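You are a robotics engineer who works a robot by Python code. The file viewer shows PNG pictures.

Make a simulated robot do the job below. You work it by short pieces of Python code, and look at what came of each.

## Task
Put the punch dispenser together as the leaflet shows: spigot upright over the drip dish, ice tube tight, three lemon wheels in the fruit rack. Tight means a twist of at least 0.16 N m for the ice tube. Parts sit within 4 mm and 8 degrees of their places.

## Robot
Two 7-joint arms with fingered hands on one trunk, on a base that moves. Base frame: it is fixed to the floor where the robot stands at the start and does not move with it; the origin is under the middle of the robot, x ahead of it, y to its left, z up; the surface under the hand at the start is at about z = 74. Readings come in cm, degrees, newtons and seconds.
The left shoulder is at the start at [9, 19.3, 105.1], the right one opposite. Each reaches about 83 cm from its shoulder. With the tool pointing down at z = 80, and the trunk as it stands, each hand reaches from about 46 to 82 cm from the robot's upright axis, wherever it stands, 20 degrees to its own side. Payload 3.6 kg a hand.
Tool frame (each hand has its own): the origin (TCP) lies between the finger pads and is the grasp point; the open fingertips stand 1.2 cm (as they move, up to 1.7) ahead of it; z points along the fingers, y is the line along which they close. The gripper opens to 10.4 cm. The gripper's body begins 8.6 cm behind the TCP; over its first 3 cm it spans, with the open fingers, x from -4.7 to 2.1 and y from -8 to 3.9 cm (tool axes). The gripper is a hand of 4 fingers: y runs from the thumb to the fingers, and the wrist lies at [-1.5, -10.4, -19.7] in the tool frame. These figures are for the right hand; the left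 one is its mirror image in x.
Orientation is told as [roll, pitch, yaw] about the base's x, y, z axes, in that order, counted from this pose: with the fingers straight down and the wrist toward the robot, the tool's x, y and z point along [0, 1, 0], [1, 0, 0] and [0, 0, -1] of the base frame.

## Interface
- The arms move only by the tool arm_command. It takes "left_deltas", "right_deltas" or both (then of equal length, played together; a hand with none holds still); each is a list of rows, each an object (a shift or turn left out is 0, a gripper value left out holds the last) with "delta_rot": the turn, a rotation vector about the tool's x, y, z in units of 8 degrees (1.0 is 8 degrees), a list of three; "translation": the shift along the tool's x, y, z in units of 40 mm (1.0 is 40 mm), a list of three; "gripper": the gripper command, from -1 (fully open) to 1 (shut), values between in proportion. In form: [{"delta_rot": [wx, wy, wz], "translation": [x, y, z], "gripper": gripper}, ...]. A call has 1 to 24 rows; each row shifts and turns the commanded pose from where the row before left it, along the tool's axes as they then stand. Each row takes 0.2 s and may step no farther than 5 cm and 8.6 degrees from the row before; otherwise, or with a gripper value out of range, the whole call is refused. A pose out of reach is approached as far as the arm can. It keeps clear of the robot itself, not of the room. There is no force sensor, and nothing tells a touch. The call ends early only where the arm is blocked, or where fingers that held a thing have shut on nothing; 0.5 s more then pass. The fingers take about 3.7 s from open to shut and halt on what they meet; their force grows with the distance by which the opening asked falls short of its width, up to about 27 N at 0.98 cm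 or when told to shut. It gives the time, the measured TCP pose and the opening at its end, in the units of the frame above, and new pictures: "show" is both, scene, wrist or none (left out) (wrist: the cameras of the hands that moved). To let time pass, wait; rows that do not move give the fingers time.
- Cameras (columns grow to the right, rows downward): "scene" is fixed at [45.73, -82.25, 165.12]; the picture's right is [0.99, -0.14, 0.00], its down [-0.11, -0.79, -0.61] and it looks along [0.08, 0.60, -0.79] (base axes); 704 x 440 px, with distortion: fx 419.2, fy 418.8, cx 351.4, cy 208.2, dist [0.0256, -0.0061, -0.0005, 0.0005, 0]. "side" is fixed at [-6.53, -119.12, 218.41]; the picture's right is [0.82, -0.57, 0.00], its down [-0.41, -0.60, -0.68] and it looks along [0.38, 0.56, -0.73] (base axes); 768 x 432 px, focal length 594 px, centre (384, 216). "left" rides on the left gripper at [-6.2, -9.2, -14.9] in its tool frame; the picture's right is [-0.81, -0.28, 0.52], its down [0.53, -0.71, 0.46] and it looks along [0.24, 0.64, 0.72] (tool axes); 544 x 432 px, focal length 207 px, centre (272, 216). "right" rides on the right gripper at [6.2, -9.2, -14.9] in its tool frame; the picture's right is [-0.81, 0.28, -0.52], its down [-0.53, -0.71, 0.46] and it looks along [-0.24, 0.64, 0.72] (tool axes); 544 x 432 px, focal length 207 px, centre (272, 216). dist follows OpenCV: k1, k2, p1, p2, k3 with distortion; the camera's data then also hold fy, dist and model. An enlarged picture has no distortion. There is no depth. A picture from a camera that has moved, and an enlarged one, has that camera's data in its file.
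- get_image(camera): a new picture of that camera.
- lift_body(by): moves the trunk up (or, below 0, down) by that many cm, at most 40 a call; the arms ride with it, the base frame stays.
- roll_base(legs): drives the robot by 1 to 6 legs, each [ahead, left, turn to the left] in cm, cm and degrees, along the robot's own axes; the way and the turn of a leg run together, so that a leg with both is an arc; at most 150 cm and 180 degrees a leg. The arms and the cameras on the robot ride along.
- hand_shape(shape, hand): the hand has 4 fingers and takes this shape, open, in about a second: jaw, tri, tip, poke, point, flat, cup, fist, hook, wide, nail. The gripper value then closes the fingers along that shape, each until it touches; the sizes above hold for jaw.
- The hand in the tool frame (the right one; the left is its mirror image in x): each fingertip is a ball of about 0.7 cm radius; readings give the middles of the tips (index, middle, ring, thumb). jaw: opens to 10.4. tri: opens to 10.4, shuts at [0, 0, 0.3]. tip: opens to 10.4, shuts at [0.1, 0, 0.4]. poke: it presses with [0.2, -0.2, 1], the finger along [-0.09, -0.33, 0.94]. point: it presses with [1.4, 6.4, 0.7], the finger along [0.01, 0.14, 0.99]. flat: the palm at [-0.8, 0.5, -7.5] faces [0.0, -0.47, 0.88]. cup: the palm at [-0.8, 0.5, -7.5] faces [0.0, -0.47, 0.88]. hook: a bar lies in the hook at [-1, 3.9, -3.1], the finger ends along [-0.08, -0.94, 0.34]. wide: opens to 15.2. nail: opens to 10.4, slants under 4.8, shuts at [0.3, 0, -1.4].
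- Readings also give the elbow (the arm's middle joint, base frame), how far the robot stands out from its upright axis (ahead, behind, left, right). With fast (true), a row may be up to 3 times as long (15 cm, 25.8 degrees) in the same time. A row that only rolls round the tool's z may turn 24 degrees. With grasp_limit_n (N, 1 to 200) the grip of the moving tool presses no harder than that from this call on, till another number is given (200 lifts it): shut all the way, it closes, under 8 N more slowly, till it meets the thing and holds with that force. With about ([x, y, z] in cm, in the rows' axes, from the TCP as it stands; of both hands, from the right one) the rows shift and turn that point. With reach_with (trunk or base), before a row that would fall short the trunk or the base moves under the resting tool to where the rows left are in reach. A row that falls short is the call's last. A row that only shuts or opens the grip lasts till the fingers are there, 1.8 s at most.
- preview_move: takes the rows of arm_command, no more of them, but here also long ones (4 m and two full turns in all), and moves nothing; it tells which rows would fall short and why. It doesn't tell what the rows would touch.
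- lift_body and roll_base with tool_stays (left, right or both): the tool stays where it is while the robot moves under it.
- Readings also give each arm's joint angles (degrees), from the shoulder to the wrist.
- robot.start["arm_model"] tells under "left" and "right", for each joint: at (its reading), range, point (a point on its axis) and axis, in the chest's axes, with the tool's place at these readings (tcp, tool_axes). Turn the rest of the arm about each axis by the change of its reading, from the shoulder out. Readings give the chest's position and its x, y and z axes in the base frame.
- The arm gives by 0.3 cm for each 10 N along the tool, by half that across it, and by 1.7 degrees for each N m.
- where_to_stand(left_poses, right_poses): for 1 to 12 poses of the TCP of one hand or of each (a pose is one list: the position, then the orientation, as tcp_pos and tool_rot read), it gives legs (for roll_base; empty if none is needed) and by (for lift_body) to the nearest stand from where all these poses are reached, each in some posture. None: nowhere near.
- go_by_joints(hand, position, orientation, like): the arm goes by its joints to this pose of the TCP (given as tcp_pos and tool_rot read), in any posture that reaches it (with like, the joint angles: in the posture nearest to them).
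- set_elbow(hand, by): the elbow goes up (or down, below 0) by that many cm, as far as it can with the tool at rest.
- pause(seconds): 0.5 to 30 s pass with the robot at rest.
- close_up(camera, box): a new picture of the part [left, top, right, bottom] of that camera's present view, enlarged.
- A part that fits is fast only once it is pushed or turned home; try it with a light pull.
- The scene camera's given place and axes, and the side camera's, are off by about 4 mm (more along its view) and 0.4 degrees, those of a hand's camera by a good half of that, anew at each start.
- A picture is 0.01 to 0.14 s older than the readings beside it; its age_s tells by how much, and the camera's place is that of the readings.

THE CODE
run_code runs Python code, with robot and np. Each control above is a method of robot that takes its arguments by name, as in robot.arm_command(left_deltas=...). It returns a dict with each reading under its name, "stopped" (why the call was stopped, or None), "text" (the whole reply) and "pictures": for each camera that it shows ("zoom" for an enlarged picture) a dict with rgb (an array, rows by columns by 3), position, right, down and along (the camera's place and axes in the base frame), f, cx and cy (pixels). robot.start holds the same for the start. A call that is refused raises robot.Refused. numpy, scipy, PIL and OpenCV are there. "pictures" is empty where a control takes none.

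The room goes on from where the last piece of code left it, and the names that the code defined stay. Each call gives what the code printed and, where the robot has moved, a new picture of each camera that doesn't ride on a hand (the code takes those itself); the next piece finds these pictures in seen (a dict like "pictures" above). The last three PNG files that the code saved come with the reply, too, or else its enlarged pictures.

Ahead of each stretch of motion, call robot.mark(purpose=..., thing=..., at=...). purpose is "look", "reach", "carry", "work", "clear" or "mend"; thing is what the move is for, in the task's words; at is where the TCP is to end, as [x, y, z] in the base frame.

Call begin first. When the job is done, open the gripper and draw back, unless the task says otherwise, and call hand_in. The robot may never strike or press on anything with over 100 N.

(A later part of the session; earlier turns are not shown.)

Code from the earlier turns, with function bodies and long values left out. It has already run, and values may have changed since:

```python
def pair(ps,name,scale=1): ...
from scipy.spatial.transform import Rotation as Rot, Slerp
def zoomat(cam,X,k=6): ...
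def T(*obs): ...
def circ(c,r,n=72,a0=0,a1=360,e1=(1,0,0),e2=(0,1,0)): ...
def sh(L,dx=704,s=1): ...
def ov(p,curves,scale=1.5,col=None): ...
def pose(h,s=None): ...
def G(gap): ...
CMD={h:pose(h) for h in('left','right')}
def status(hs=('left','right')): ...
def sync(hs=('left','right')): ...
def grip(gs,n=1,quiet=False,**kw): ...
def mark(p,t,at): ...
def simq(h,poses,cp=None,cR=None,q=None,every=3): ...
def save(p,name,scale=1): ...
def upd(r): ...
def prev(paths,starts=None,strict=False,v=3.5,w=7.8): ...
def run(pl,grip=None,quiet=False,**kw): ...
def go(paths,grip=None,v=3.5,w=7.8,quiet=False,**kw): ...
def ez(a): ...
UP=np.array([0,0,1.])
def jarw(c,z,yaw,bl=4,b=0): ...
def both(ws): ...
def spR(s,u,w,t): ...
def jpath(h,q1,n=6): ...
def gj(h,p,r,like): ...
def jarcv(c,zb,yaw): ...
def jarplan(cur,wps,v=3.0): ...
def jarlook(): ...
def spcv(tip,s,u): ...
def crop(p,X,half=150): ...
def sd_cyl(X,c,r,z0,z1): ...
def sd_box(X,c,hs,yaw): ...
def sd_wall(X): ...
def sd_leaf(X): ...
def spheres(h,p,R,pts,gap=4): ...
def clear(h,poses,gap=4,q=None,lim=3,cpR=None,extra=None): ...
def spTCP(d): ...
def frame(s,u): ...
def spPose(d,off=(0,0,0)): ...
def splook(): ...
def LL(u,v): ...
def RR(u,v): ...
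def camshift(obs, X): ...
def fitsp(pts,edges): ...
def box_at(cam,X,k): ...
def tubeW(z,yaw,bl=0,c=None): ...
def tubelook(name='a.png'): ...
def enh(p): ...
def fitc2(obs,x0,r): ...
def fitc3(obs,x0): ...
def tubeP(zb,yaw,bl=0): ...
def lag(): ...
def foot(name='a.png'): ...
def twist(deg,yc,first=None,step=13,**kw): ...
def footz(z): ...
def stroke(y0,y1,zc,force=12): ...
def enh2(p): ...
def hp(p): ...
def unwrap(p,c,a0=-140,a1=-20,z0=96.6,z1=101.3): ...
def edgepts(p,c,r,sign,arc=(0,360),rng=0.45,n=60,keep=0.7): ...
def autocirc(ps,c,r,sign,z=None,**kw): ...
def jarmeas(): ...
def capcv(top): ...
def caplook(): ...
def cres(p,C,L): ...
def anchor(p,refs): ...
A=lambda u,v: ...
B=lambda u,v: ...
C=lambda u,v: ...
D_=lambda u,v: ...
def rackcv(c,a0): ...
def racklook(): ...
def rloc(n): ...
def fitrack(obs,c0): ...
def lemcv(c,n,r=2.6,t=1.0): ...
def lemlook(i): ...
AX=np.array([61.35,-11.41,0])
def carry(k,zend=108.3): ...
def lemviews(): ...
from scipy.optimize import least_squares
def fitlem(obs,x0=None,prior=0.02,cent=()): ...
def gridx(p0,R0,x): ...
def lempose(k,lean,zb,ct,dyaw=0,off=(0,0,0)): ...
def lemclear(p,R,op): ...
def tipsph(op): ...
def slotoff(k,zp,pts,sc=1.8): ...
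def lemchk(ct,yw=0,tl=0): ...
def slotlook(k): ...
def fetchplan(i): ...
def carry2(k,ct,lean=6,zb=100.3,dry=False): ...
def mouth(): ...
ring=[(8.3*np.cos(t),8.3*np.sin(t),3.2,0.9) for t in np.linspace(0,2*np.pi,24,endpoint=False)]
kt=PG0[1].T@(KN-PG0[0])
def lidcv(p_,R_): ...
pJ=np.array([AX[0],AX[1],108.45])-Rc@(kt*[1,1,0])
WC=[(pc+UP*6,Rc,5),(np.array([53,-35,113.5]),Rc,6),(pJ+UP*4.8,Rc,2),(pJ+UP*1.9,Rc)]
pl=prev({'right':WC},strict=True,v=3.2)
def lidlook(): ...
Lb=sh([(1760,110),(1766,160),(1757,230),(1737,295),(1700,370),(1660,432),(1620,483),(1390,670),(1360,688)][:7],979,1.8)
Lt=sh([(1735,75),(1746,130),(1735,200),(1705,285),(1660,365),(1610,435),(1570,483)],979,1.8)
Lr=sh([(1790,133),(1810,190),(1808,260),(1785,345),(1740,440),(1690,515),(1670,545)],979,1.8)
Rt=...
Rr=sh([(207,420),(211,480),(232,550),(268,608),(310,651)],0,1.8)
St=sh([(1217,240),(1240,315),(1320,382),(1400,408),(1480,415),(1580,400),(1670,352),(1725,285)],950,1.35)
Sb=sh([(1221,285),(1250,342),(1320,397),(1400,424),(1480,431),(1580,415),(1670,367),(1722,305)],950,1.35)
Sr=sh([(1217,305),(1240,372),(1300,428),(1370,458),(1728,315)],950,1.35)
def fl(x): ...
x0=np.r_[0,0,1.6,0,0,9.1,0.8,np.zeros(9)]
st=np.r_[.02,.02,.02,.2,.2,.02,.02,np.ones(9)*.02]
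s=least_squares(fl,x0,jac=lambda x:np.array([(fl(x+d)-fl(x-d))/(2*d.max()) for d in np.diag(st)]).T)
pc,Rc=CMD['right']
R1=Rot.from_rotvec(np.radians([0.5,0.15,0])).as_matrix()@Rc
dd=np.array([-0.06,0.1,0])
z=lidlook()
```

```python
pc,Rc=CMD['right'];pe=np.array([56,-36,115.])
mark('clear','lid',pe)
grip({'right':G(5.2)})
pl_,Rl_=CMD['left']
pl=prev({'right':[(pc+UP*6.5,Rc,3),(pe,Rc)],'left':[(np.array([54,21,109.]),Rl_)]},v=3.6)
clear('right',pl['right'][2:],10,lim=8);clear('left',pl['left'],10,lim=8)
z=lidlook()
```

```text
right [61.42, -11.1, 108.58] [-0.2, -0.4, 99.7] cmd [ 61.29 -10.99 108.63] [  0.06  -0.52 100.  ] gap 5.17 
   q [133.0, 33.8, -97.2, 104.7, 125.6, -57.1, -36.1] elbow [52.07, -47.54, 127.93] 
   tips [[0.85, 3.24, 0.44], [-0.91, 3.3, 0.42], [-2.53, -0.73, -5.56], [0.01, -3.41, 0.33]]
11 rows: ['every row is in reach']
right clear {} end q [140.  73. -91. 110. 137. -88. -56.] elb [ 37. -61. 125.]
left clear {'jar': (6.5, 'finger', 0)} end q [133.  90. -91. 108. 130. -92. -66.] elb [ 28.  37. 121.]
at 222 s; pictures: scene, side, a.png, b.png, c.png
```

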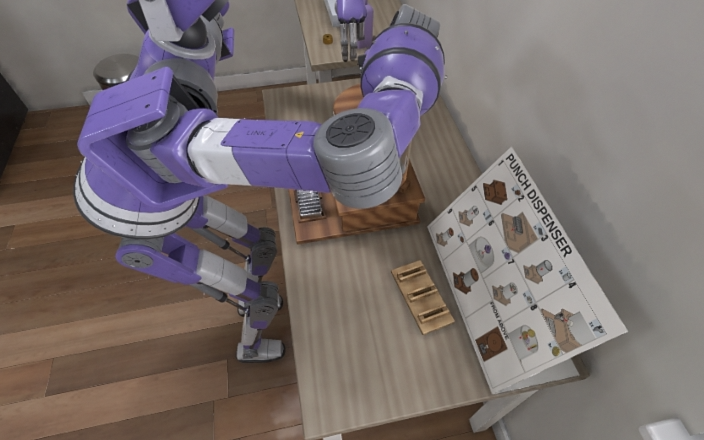

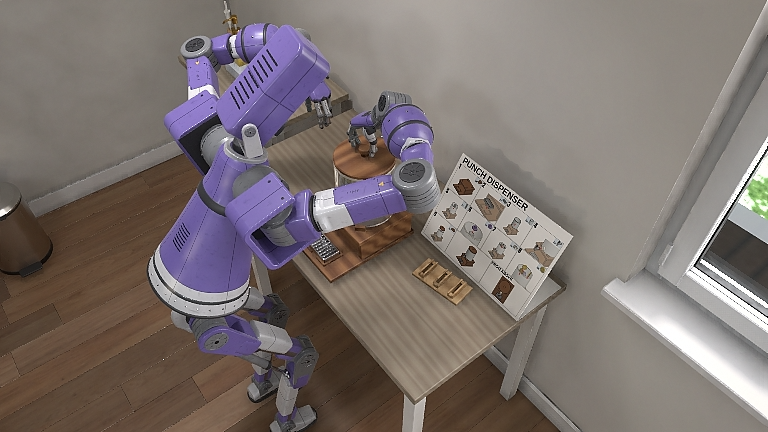

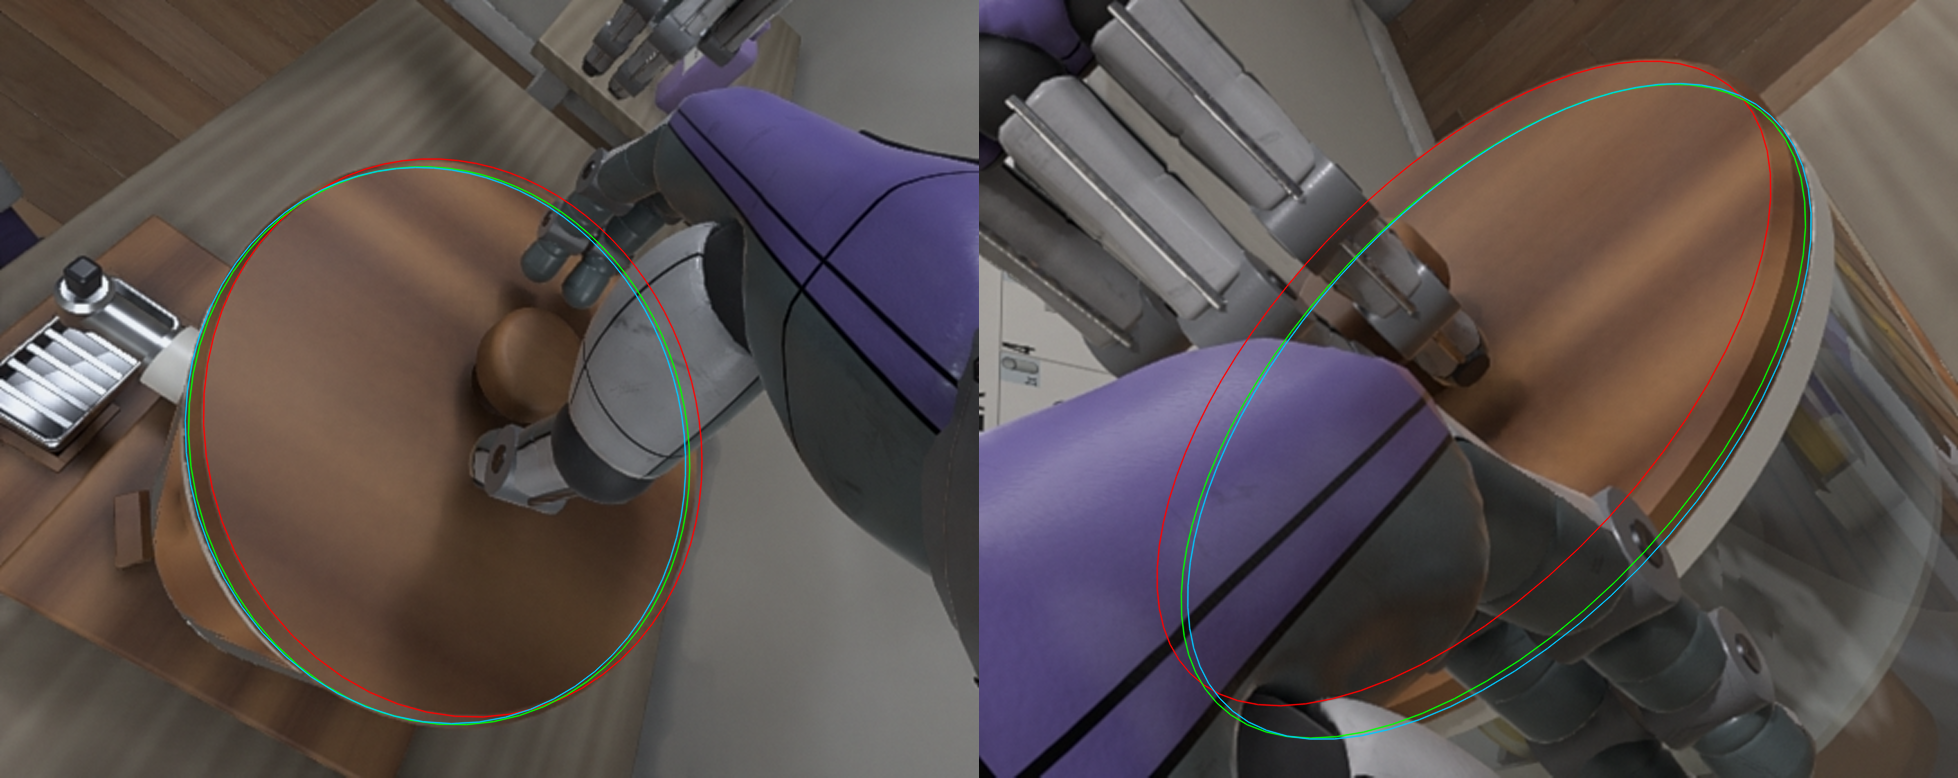

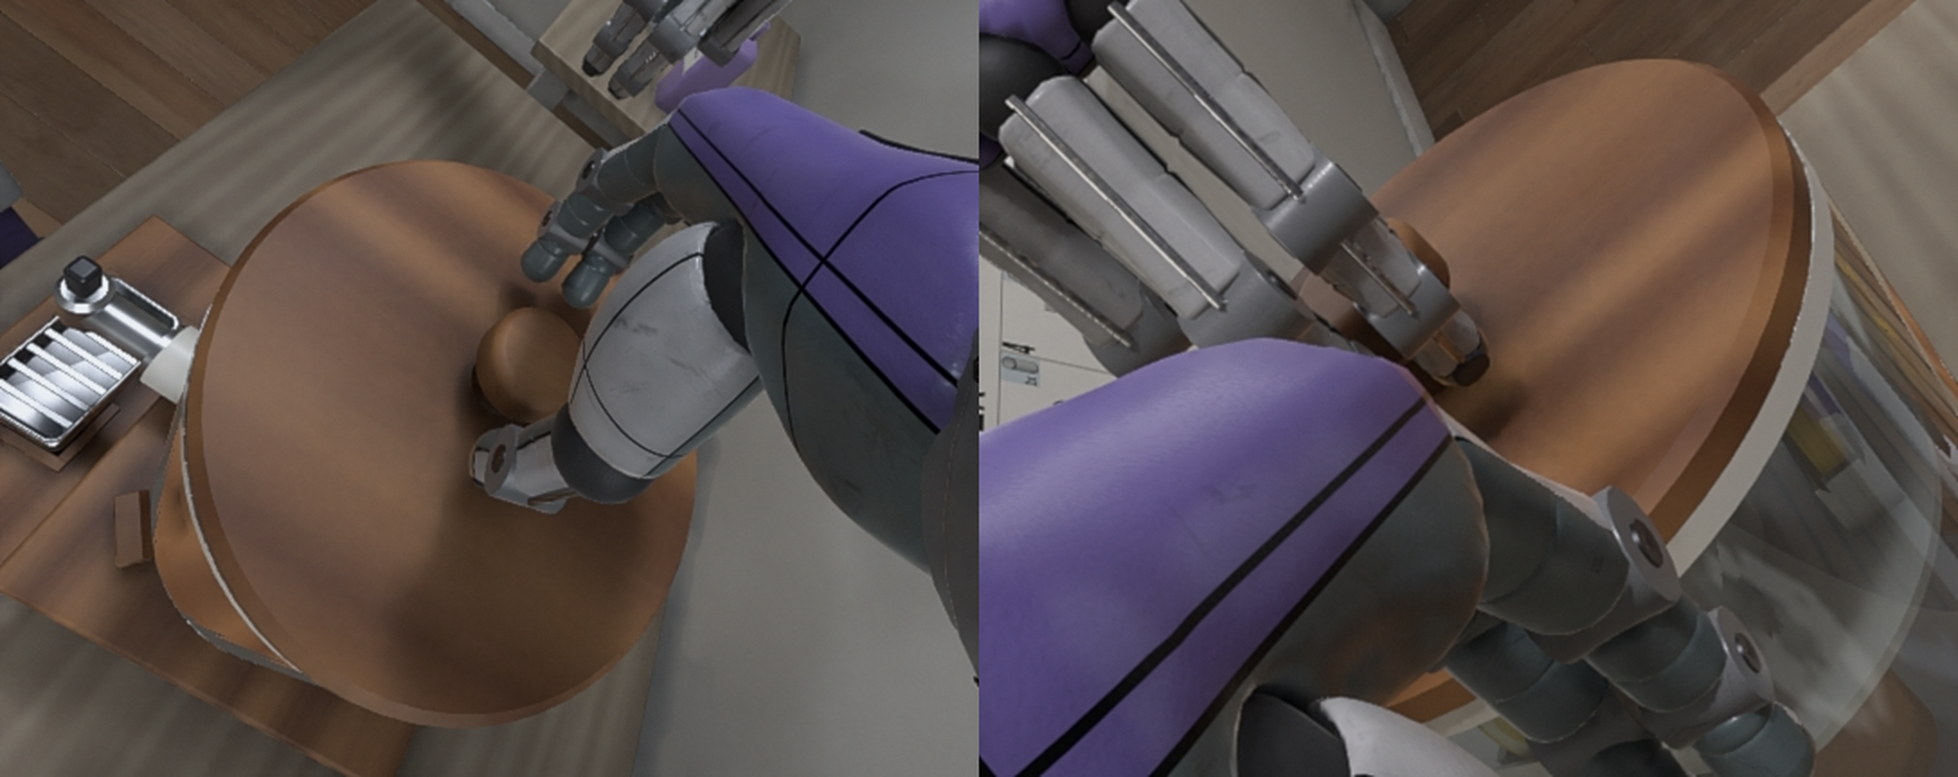

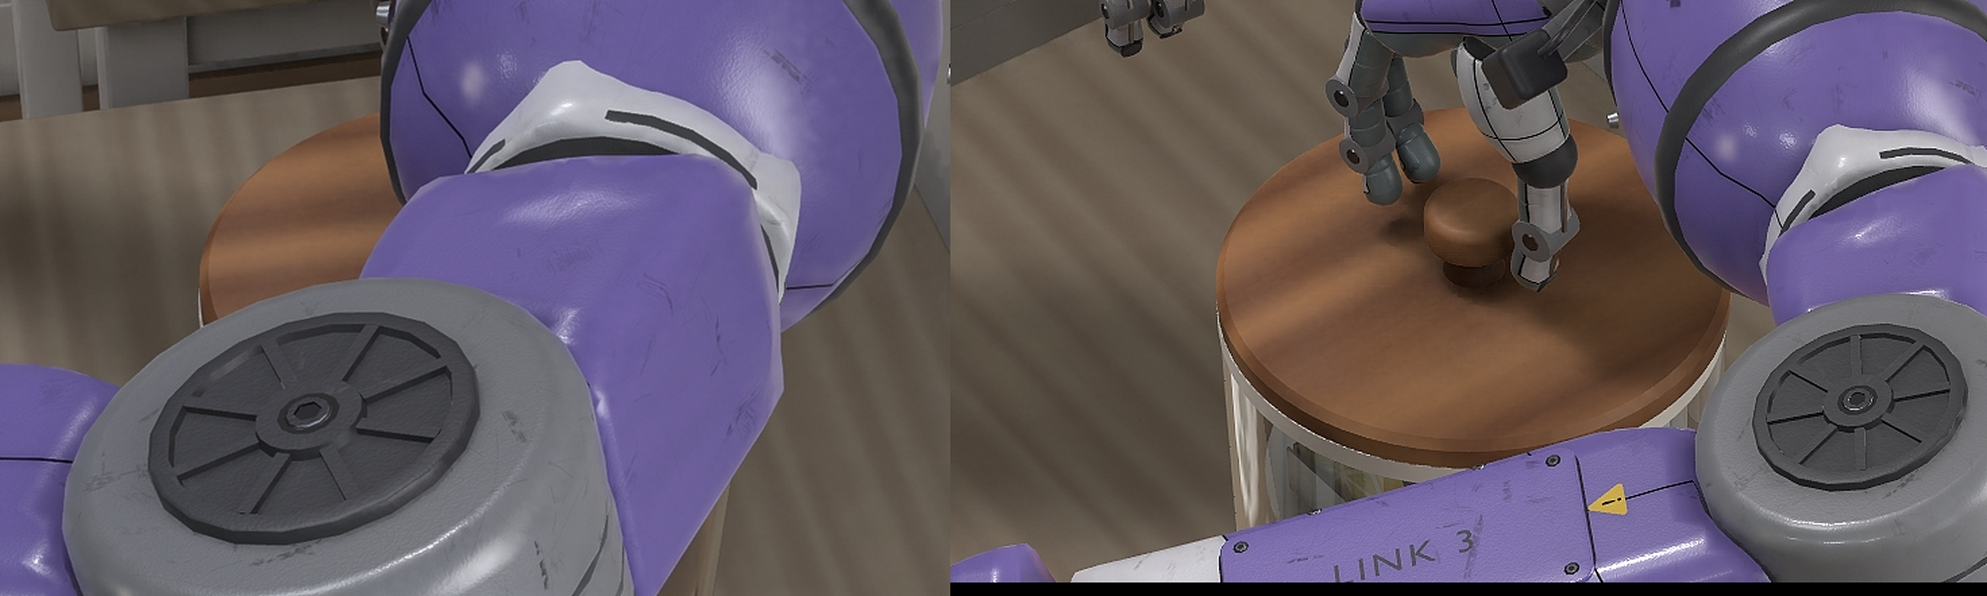

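```python
pe=np.array([55,-42,101.])
pl=prev({'right':[(pc+UP*6,Rc,3),(np.array([58,-30,114.]),Rc,7),(pe,Rc)],'left':[(np.array([54,21,104.]),Rl_)]},strict=True,v=3.6)
clear('right',pl['right'][2:],10,lim=8);clear('left',pl['left'],10,lim=8)
mark('clear','lid',pe);run(pl,{'right':-1,'left':-1})
C0=np.array([56,-11.7,92.])
fz=[zoomat('right',C0,2.2),zoomat('left',C0,2.2),zoomat('scene',C0,2.3),zoomat('side',C0,2.6)]
pair(fz[:2],'a.png',1.8);pair(fz[2:],'b.png',1.35)
```

```text
14 rows: ['every row is in reach']
right clear {'jar': (7.7, 'tip', 5)} end q [ 126.   85. -100.  113.  127.  -79.  -75.] elb [ 32. -63. 121.]
left clear {'jar': (6.3, 'finger', 0)} end q [128.  92. -95. 110. 127. -85. -72.] elb [ 27.  37. 120.]
right [55.08, -42.03, 101.07] [-0.2, -0.5, 99.7] cmd [ 55. -42. 101.] [  0.06  -0.52 100.  ] gap 9.81 
   q [123.8, 85.0, -97.2, 113.1, 127.0, -79.3, -74.9] elbow [31.29, -63.24, 120.23] 
   tips [[0.98, 5.9, 0.36], [-0.92, 5.9, 0.48], [-2.53, -0.73, -5.56], [-0.02, -6.04, 0.0]]
left [54.09, 20.87, 103.94] [0.2, 0.0, -90.2] cmd [ 54.  21. 104.] [  0.2   0.1 -90.2] gap 9.77 
   q [125.7, 92.1, -92.6, 109.9, 127.2, -85.1, -71.5] elbow [27.44, 37.47, 119.89] 
   tips [[-0.88, 5.38, 0.36], [0.77, 5.93, 0.42], [2.51, -0.69, -5.57], [0.03, -5.91, 0.2]]
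at 225 s; pictures: scene, side, a.png, b.png
```

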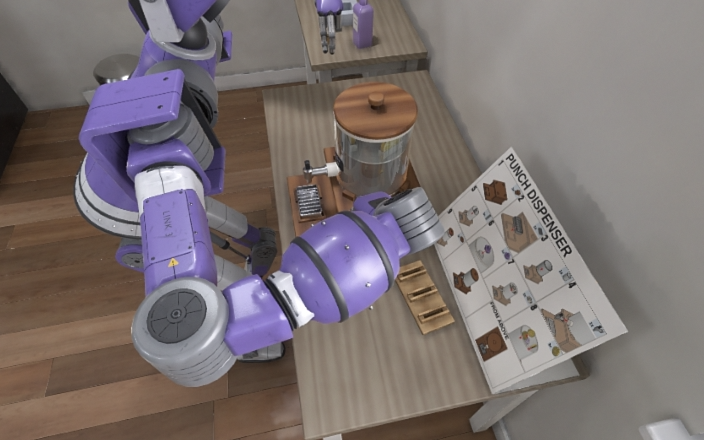

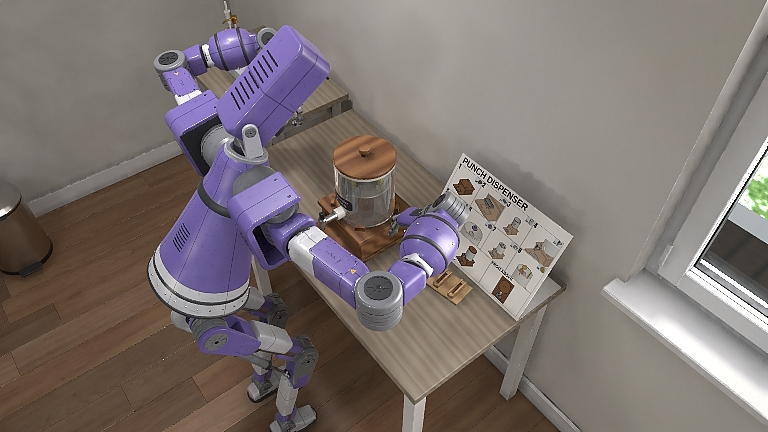

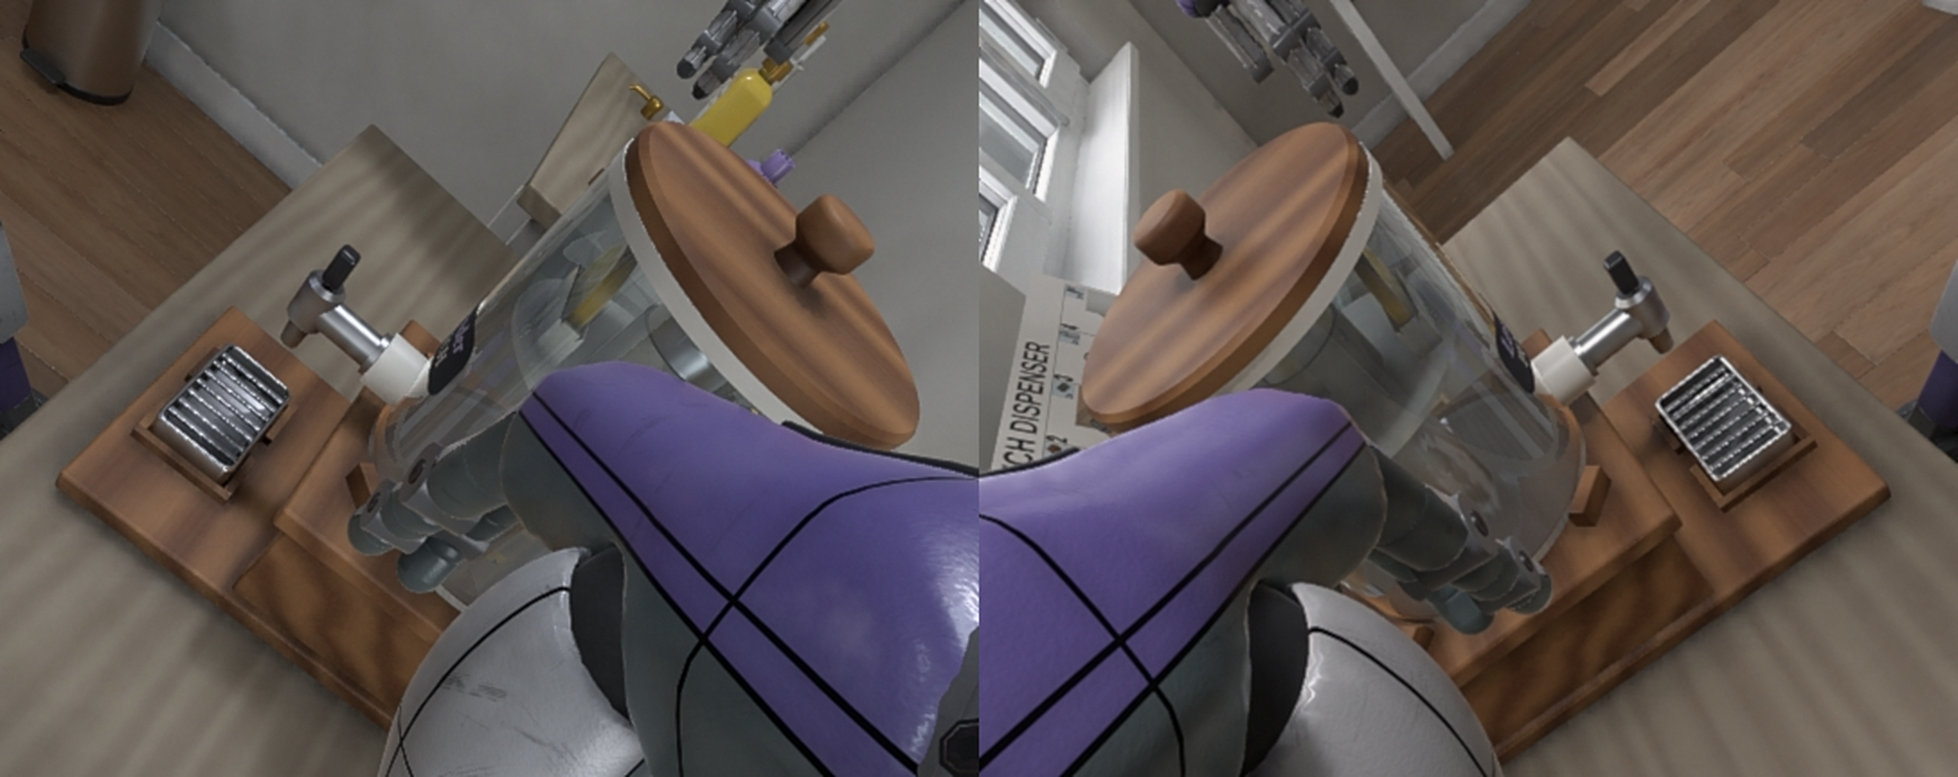

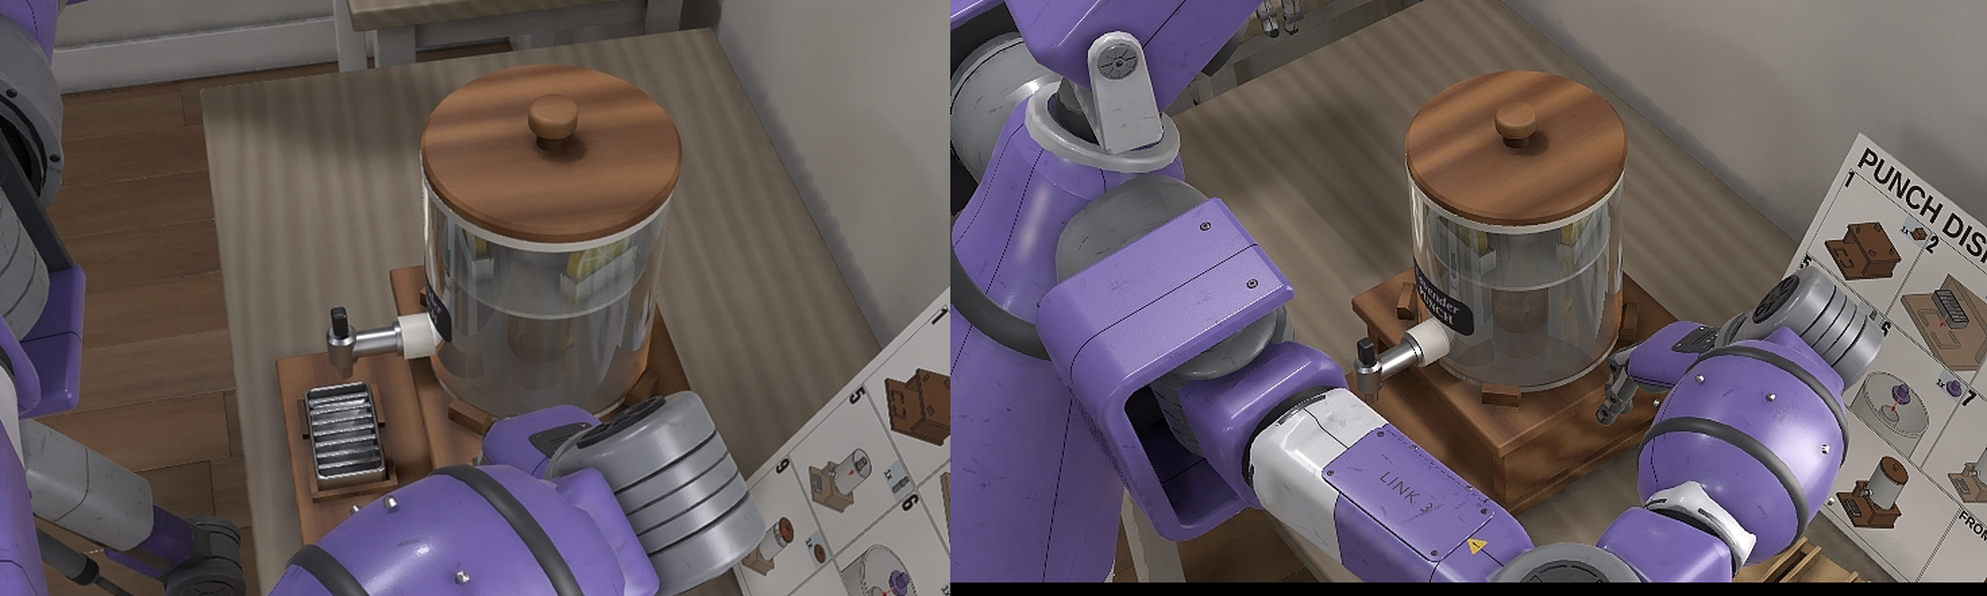

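```python
Sp=np.array([47,-12.3,88.])
sz=[zoomat('right',Sp,6),zoomat('left',Sp,6),zoomat('scene',Sp,6),zoomat('side',Sp,6)]
pair(sz[:2],'a.png',1.8);pair(sz[2:],'b.png',1.35)
```

```text
at 225 s; pictures: a.png, b.png
```

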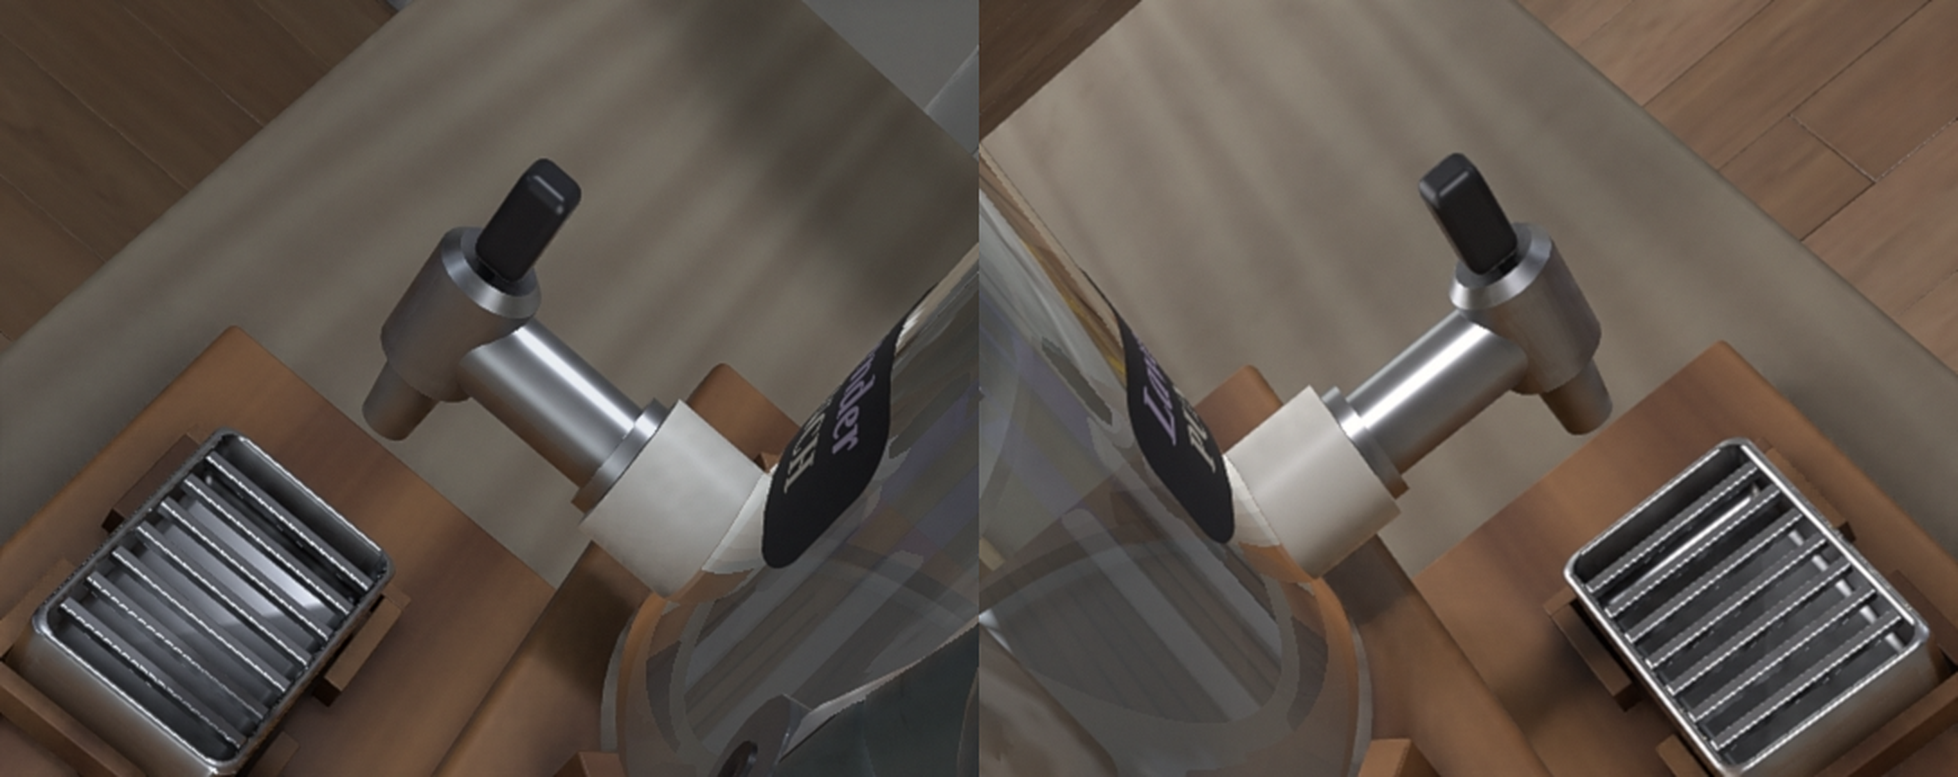

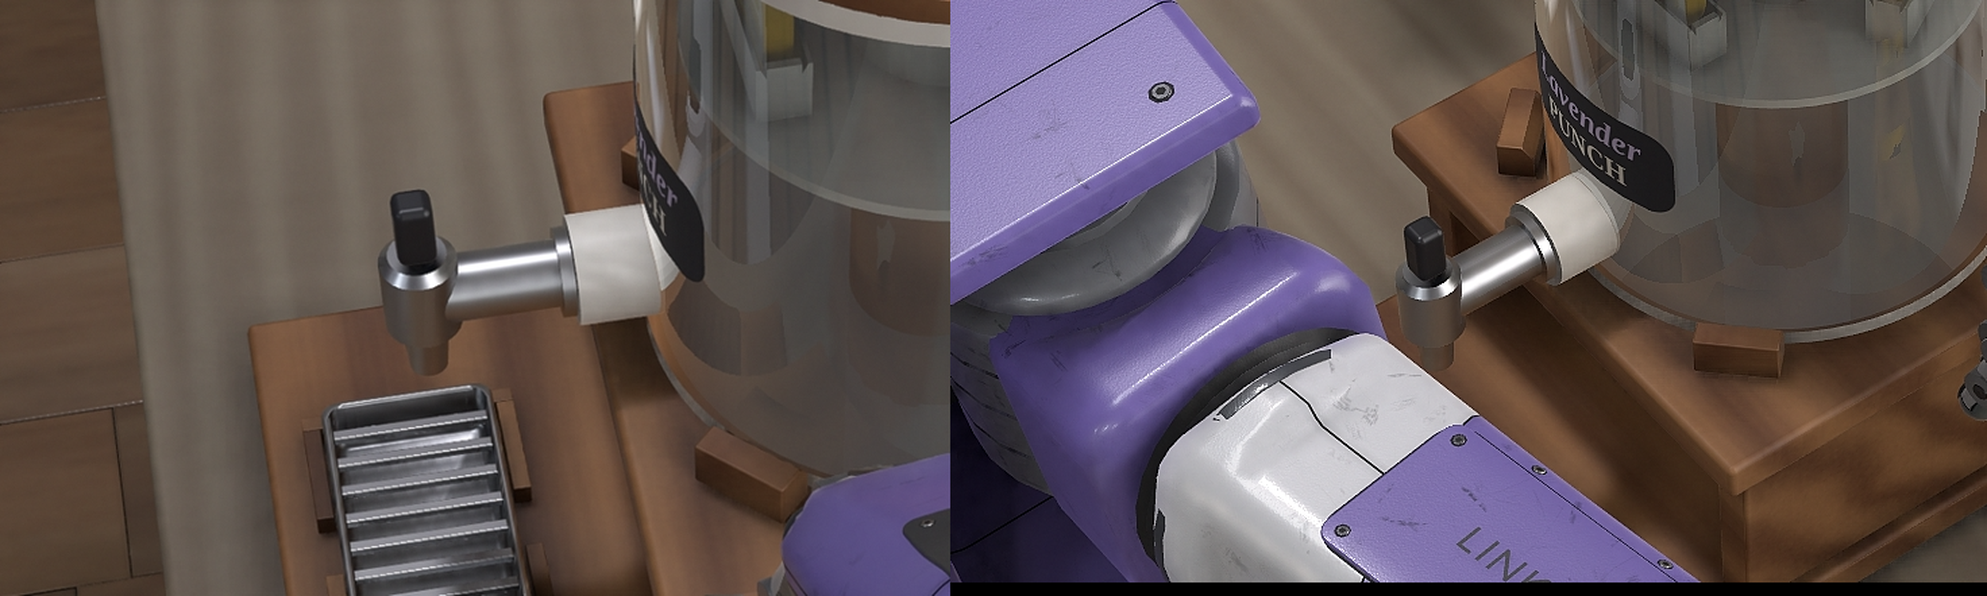

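```python
tp=T((sz[0],554/1.8,182/1.8),(sz[1],(1445-979)/1.8,175/1.8),(sz[2],410/1.35,204/1.35),(sz[3],(1423-950)/1.35,229/1.35))
nz=T((sz[0],388/1.8,415/1.8),(sz[1],(1588-979)/1.8,411/1.8),(sz[2],430/1.35,361/1.35),(sz[3],(1437-950)/1.35,355/1.35))
v_=tp-nz;print('tilt',np.degrees(np.arccos(v_[2]/np.linalg.norm(v_))),'jar yaw',np.degrees(np.arctan2(*(AX[:2]-(tp+nz)[:2]/2)[::-1])))
d1=T((sz[0],221/1.8,424/1.8),(sz[1],(1932-979)/1.8,627/1.8));d2=T((sz[0],226/1.8,783/1.8),(sz[1],(1561-979)/1.8,567/1.8))
print('dish centre',(d1+d2)/2,'nozzle',nz)
```

```text
[ 45.36 -12.37  92.59] [0.19 0.23 0.1  0.06]
[ 45.38 -12.3   85.6 ] [0.21 0.29 0.18 0.08]
tilt 0.6428823849956021 jar yaw 3.3221974098221865
[41.5  -7.39 78.41] [0.2 0.2]
[ 47.69 -16.79  78.3 ] [0.24 0.24]
dish centre [ 44.6  -12.09  78.35] nozzle [ 45.38 -12.3   85.6 ]
at 225 s; pictures: none, as the robot has not moved
```

Request:
hand_in()

```text
Handed in.
```

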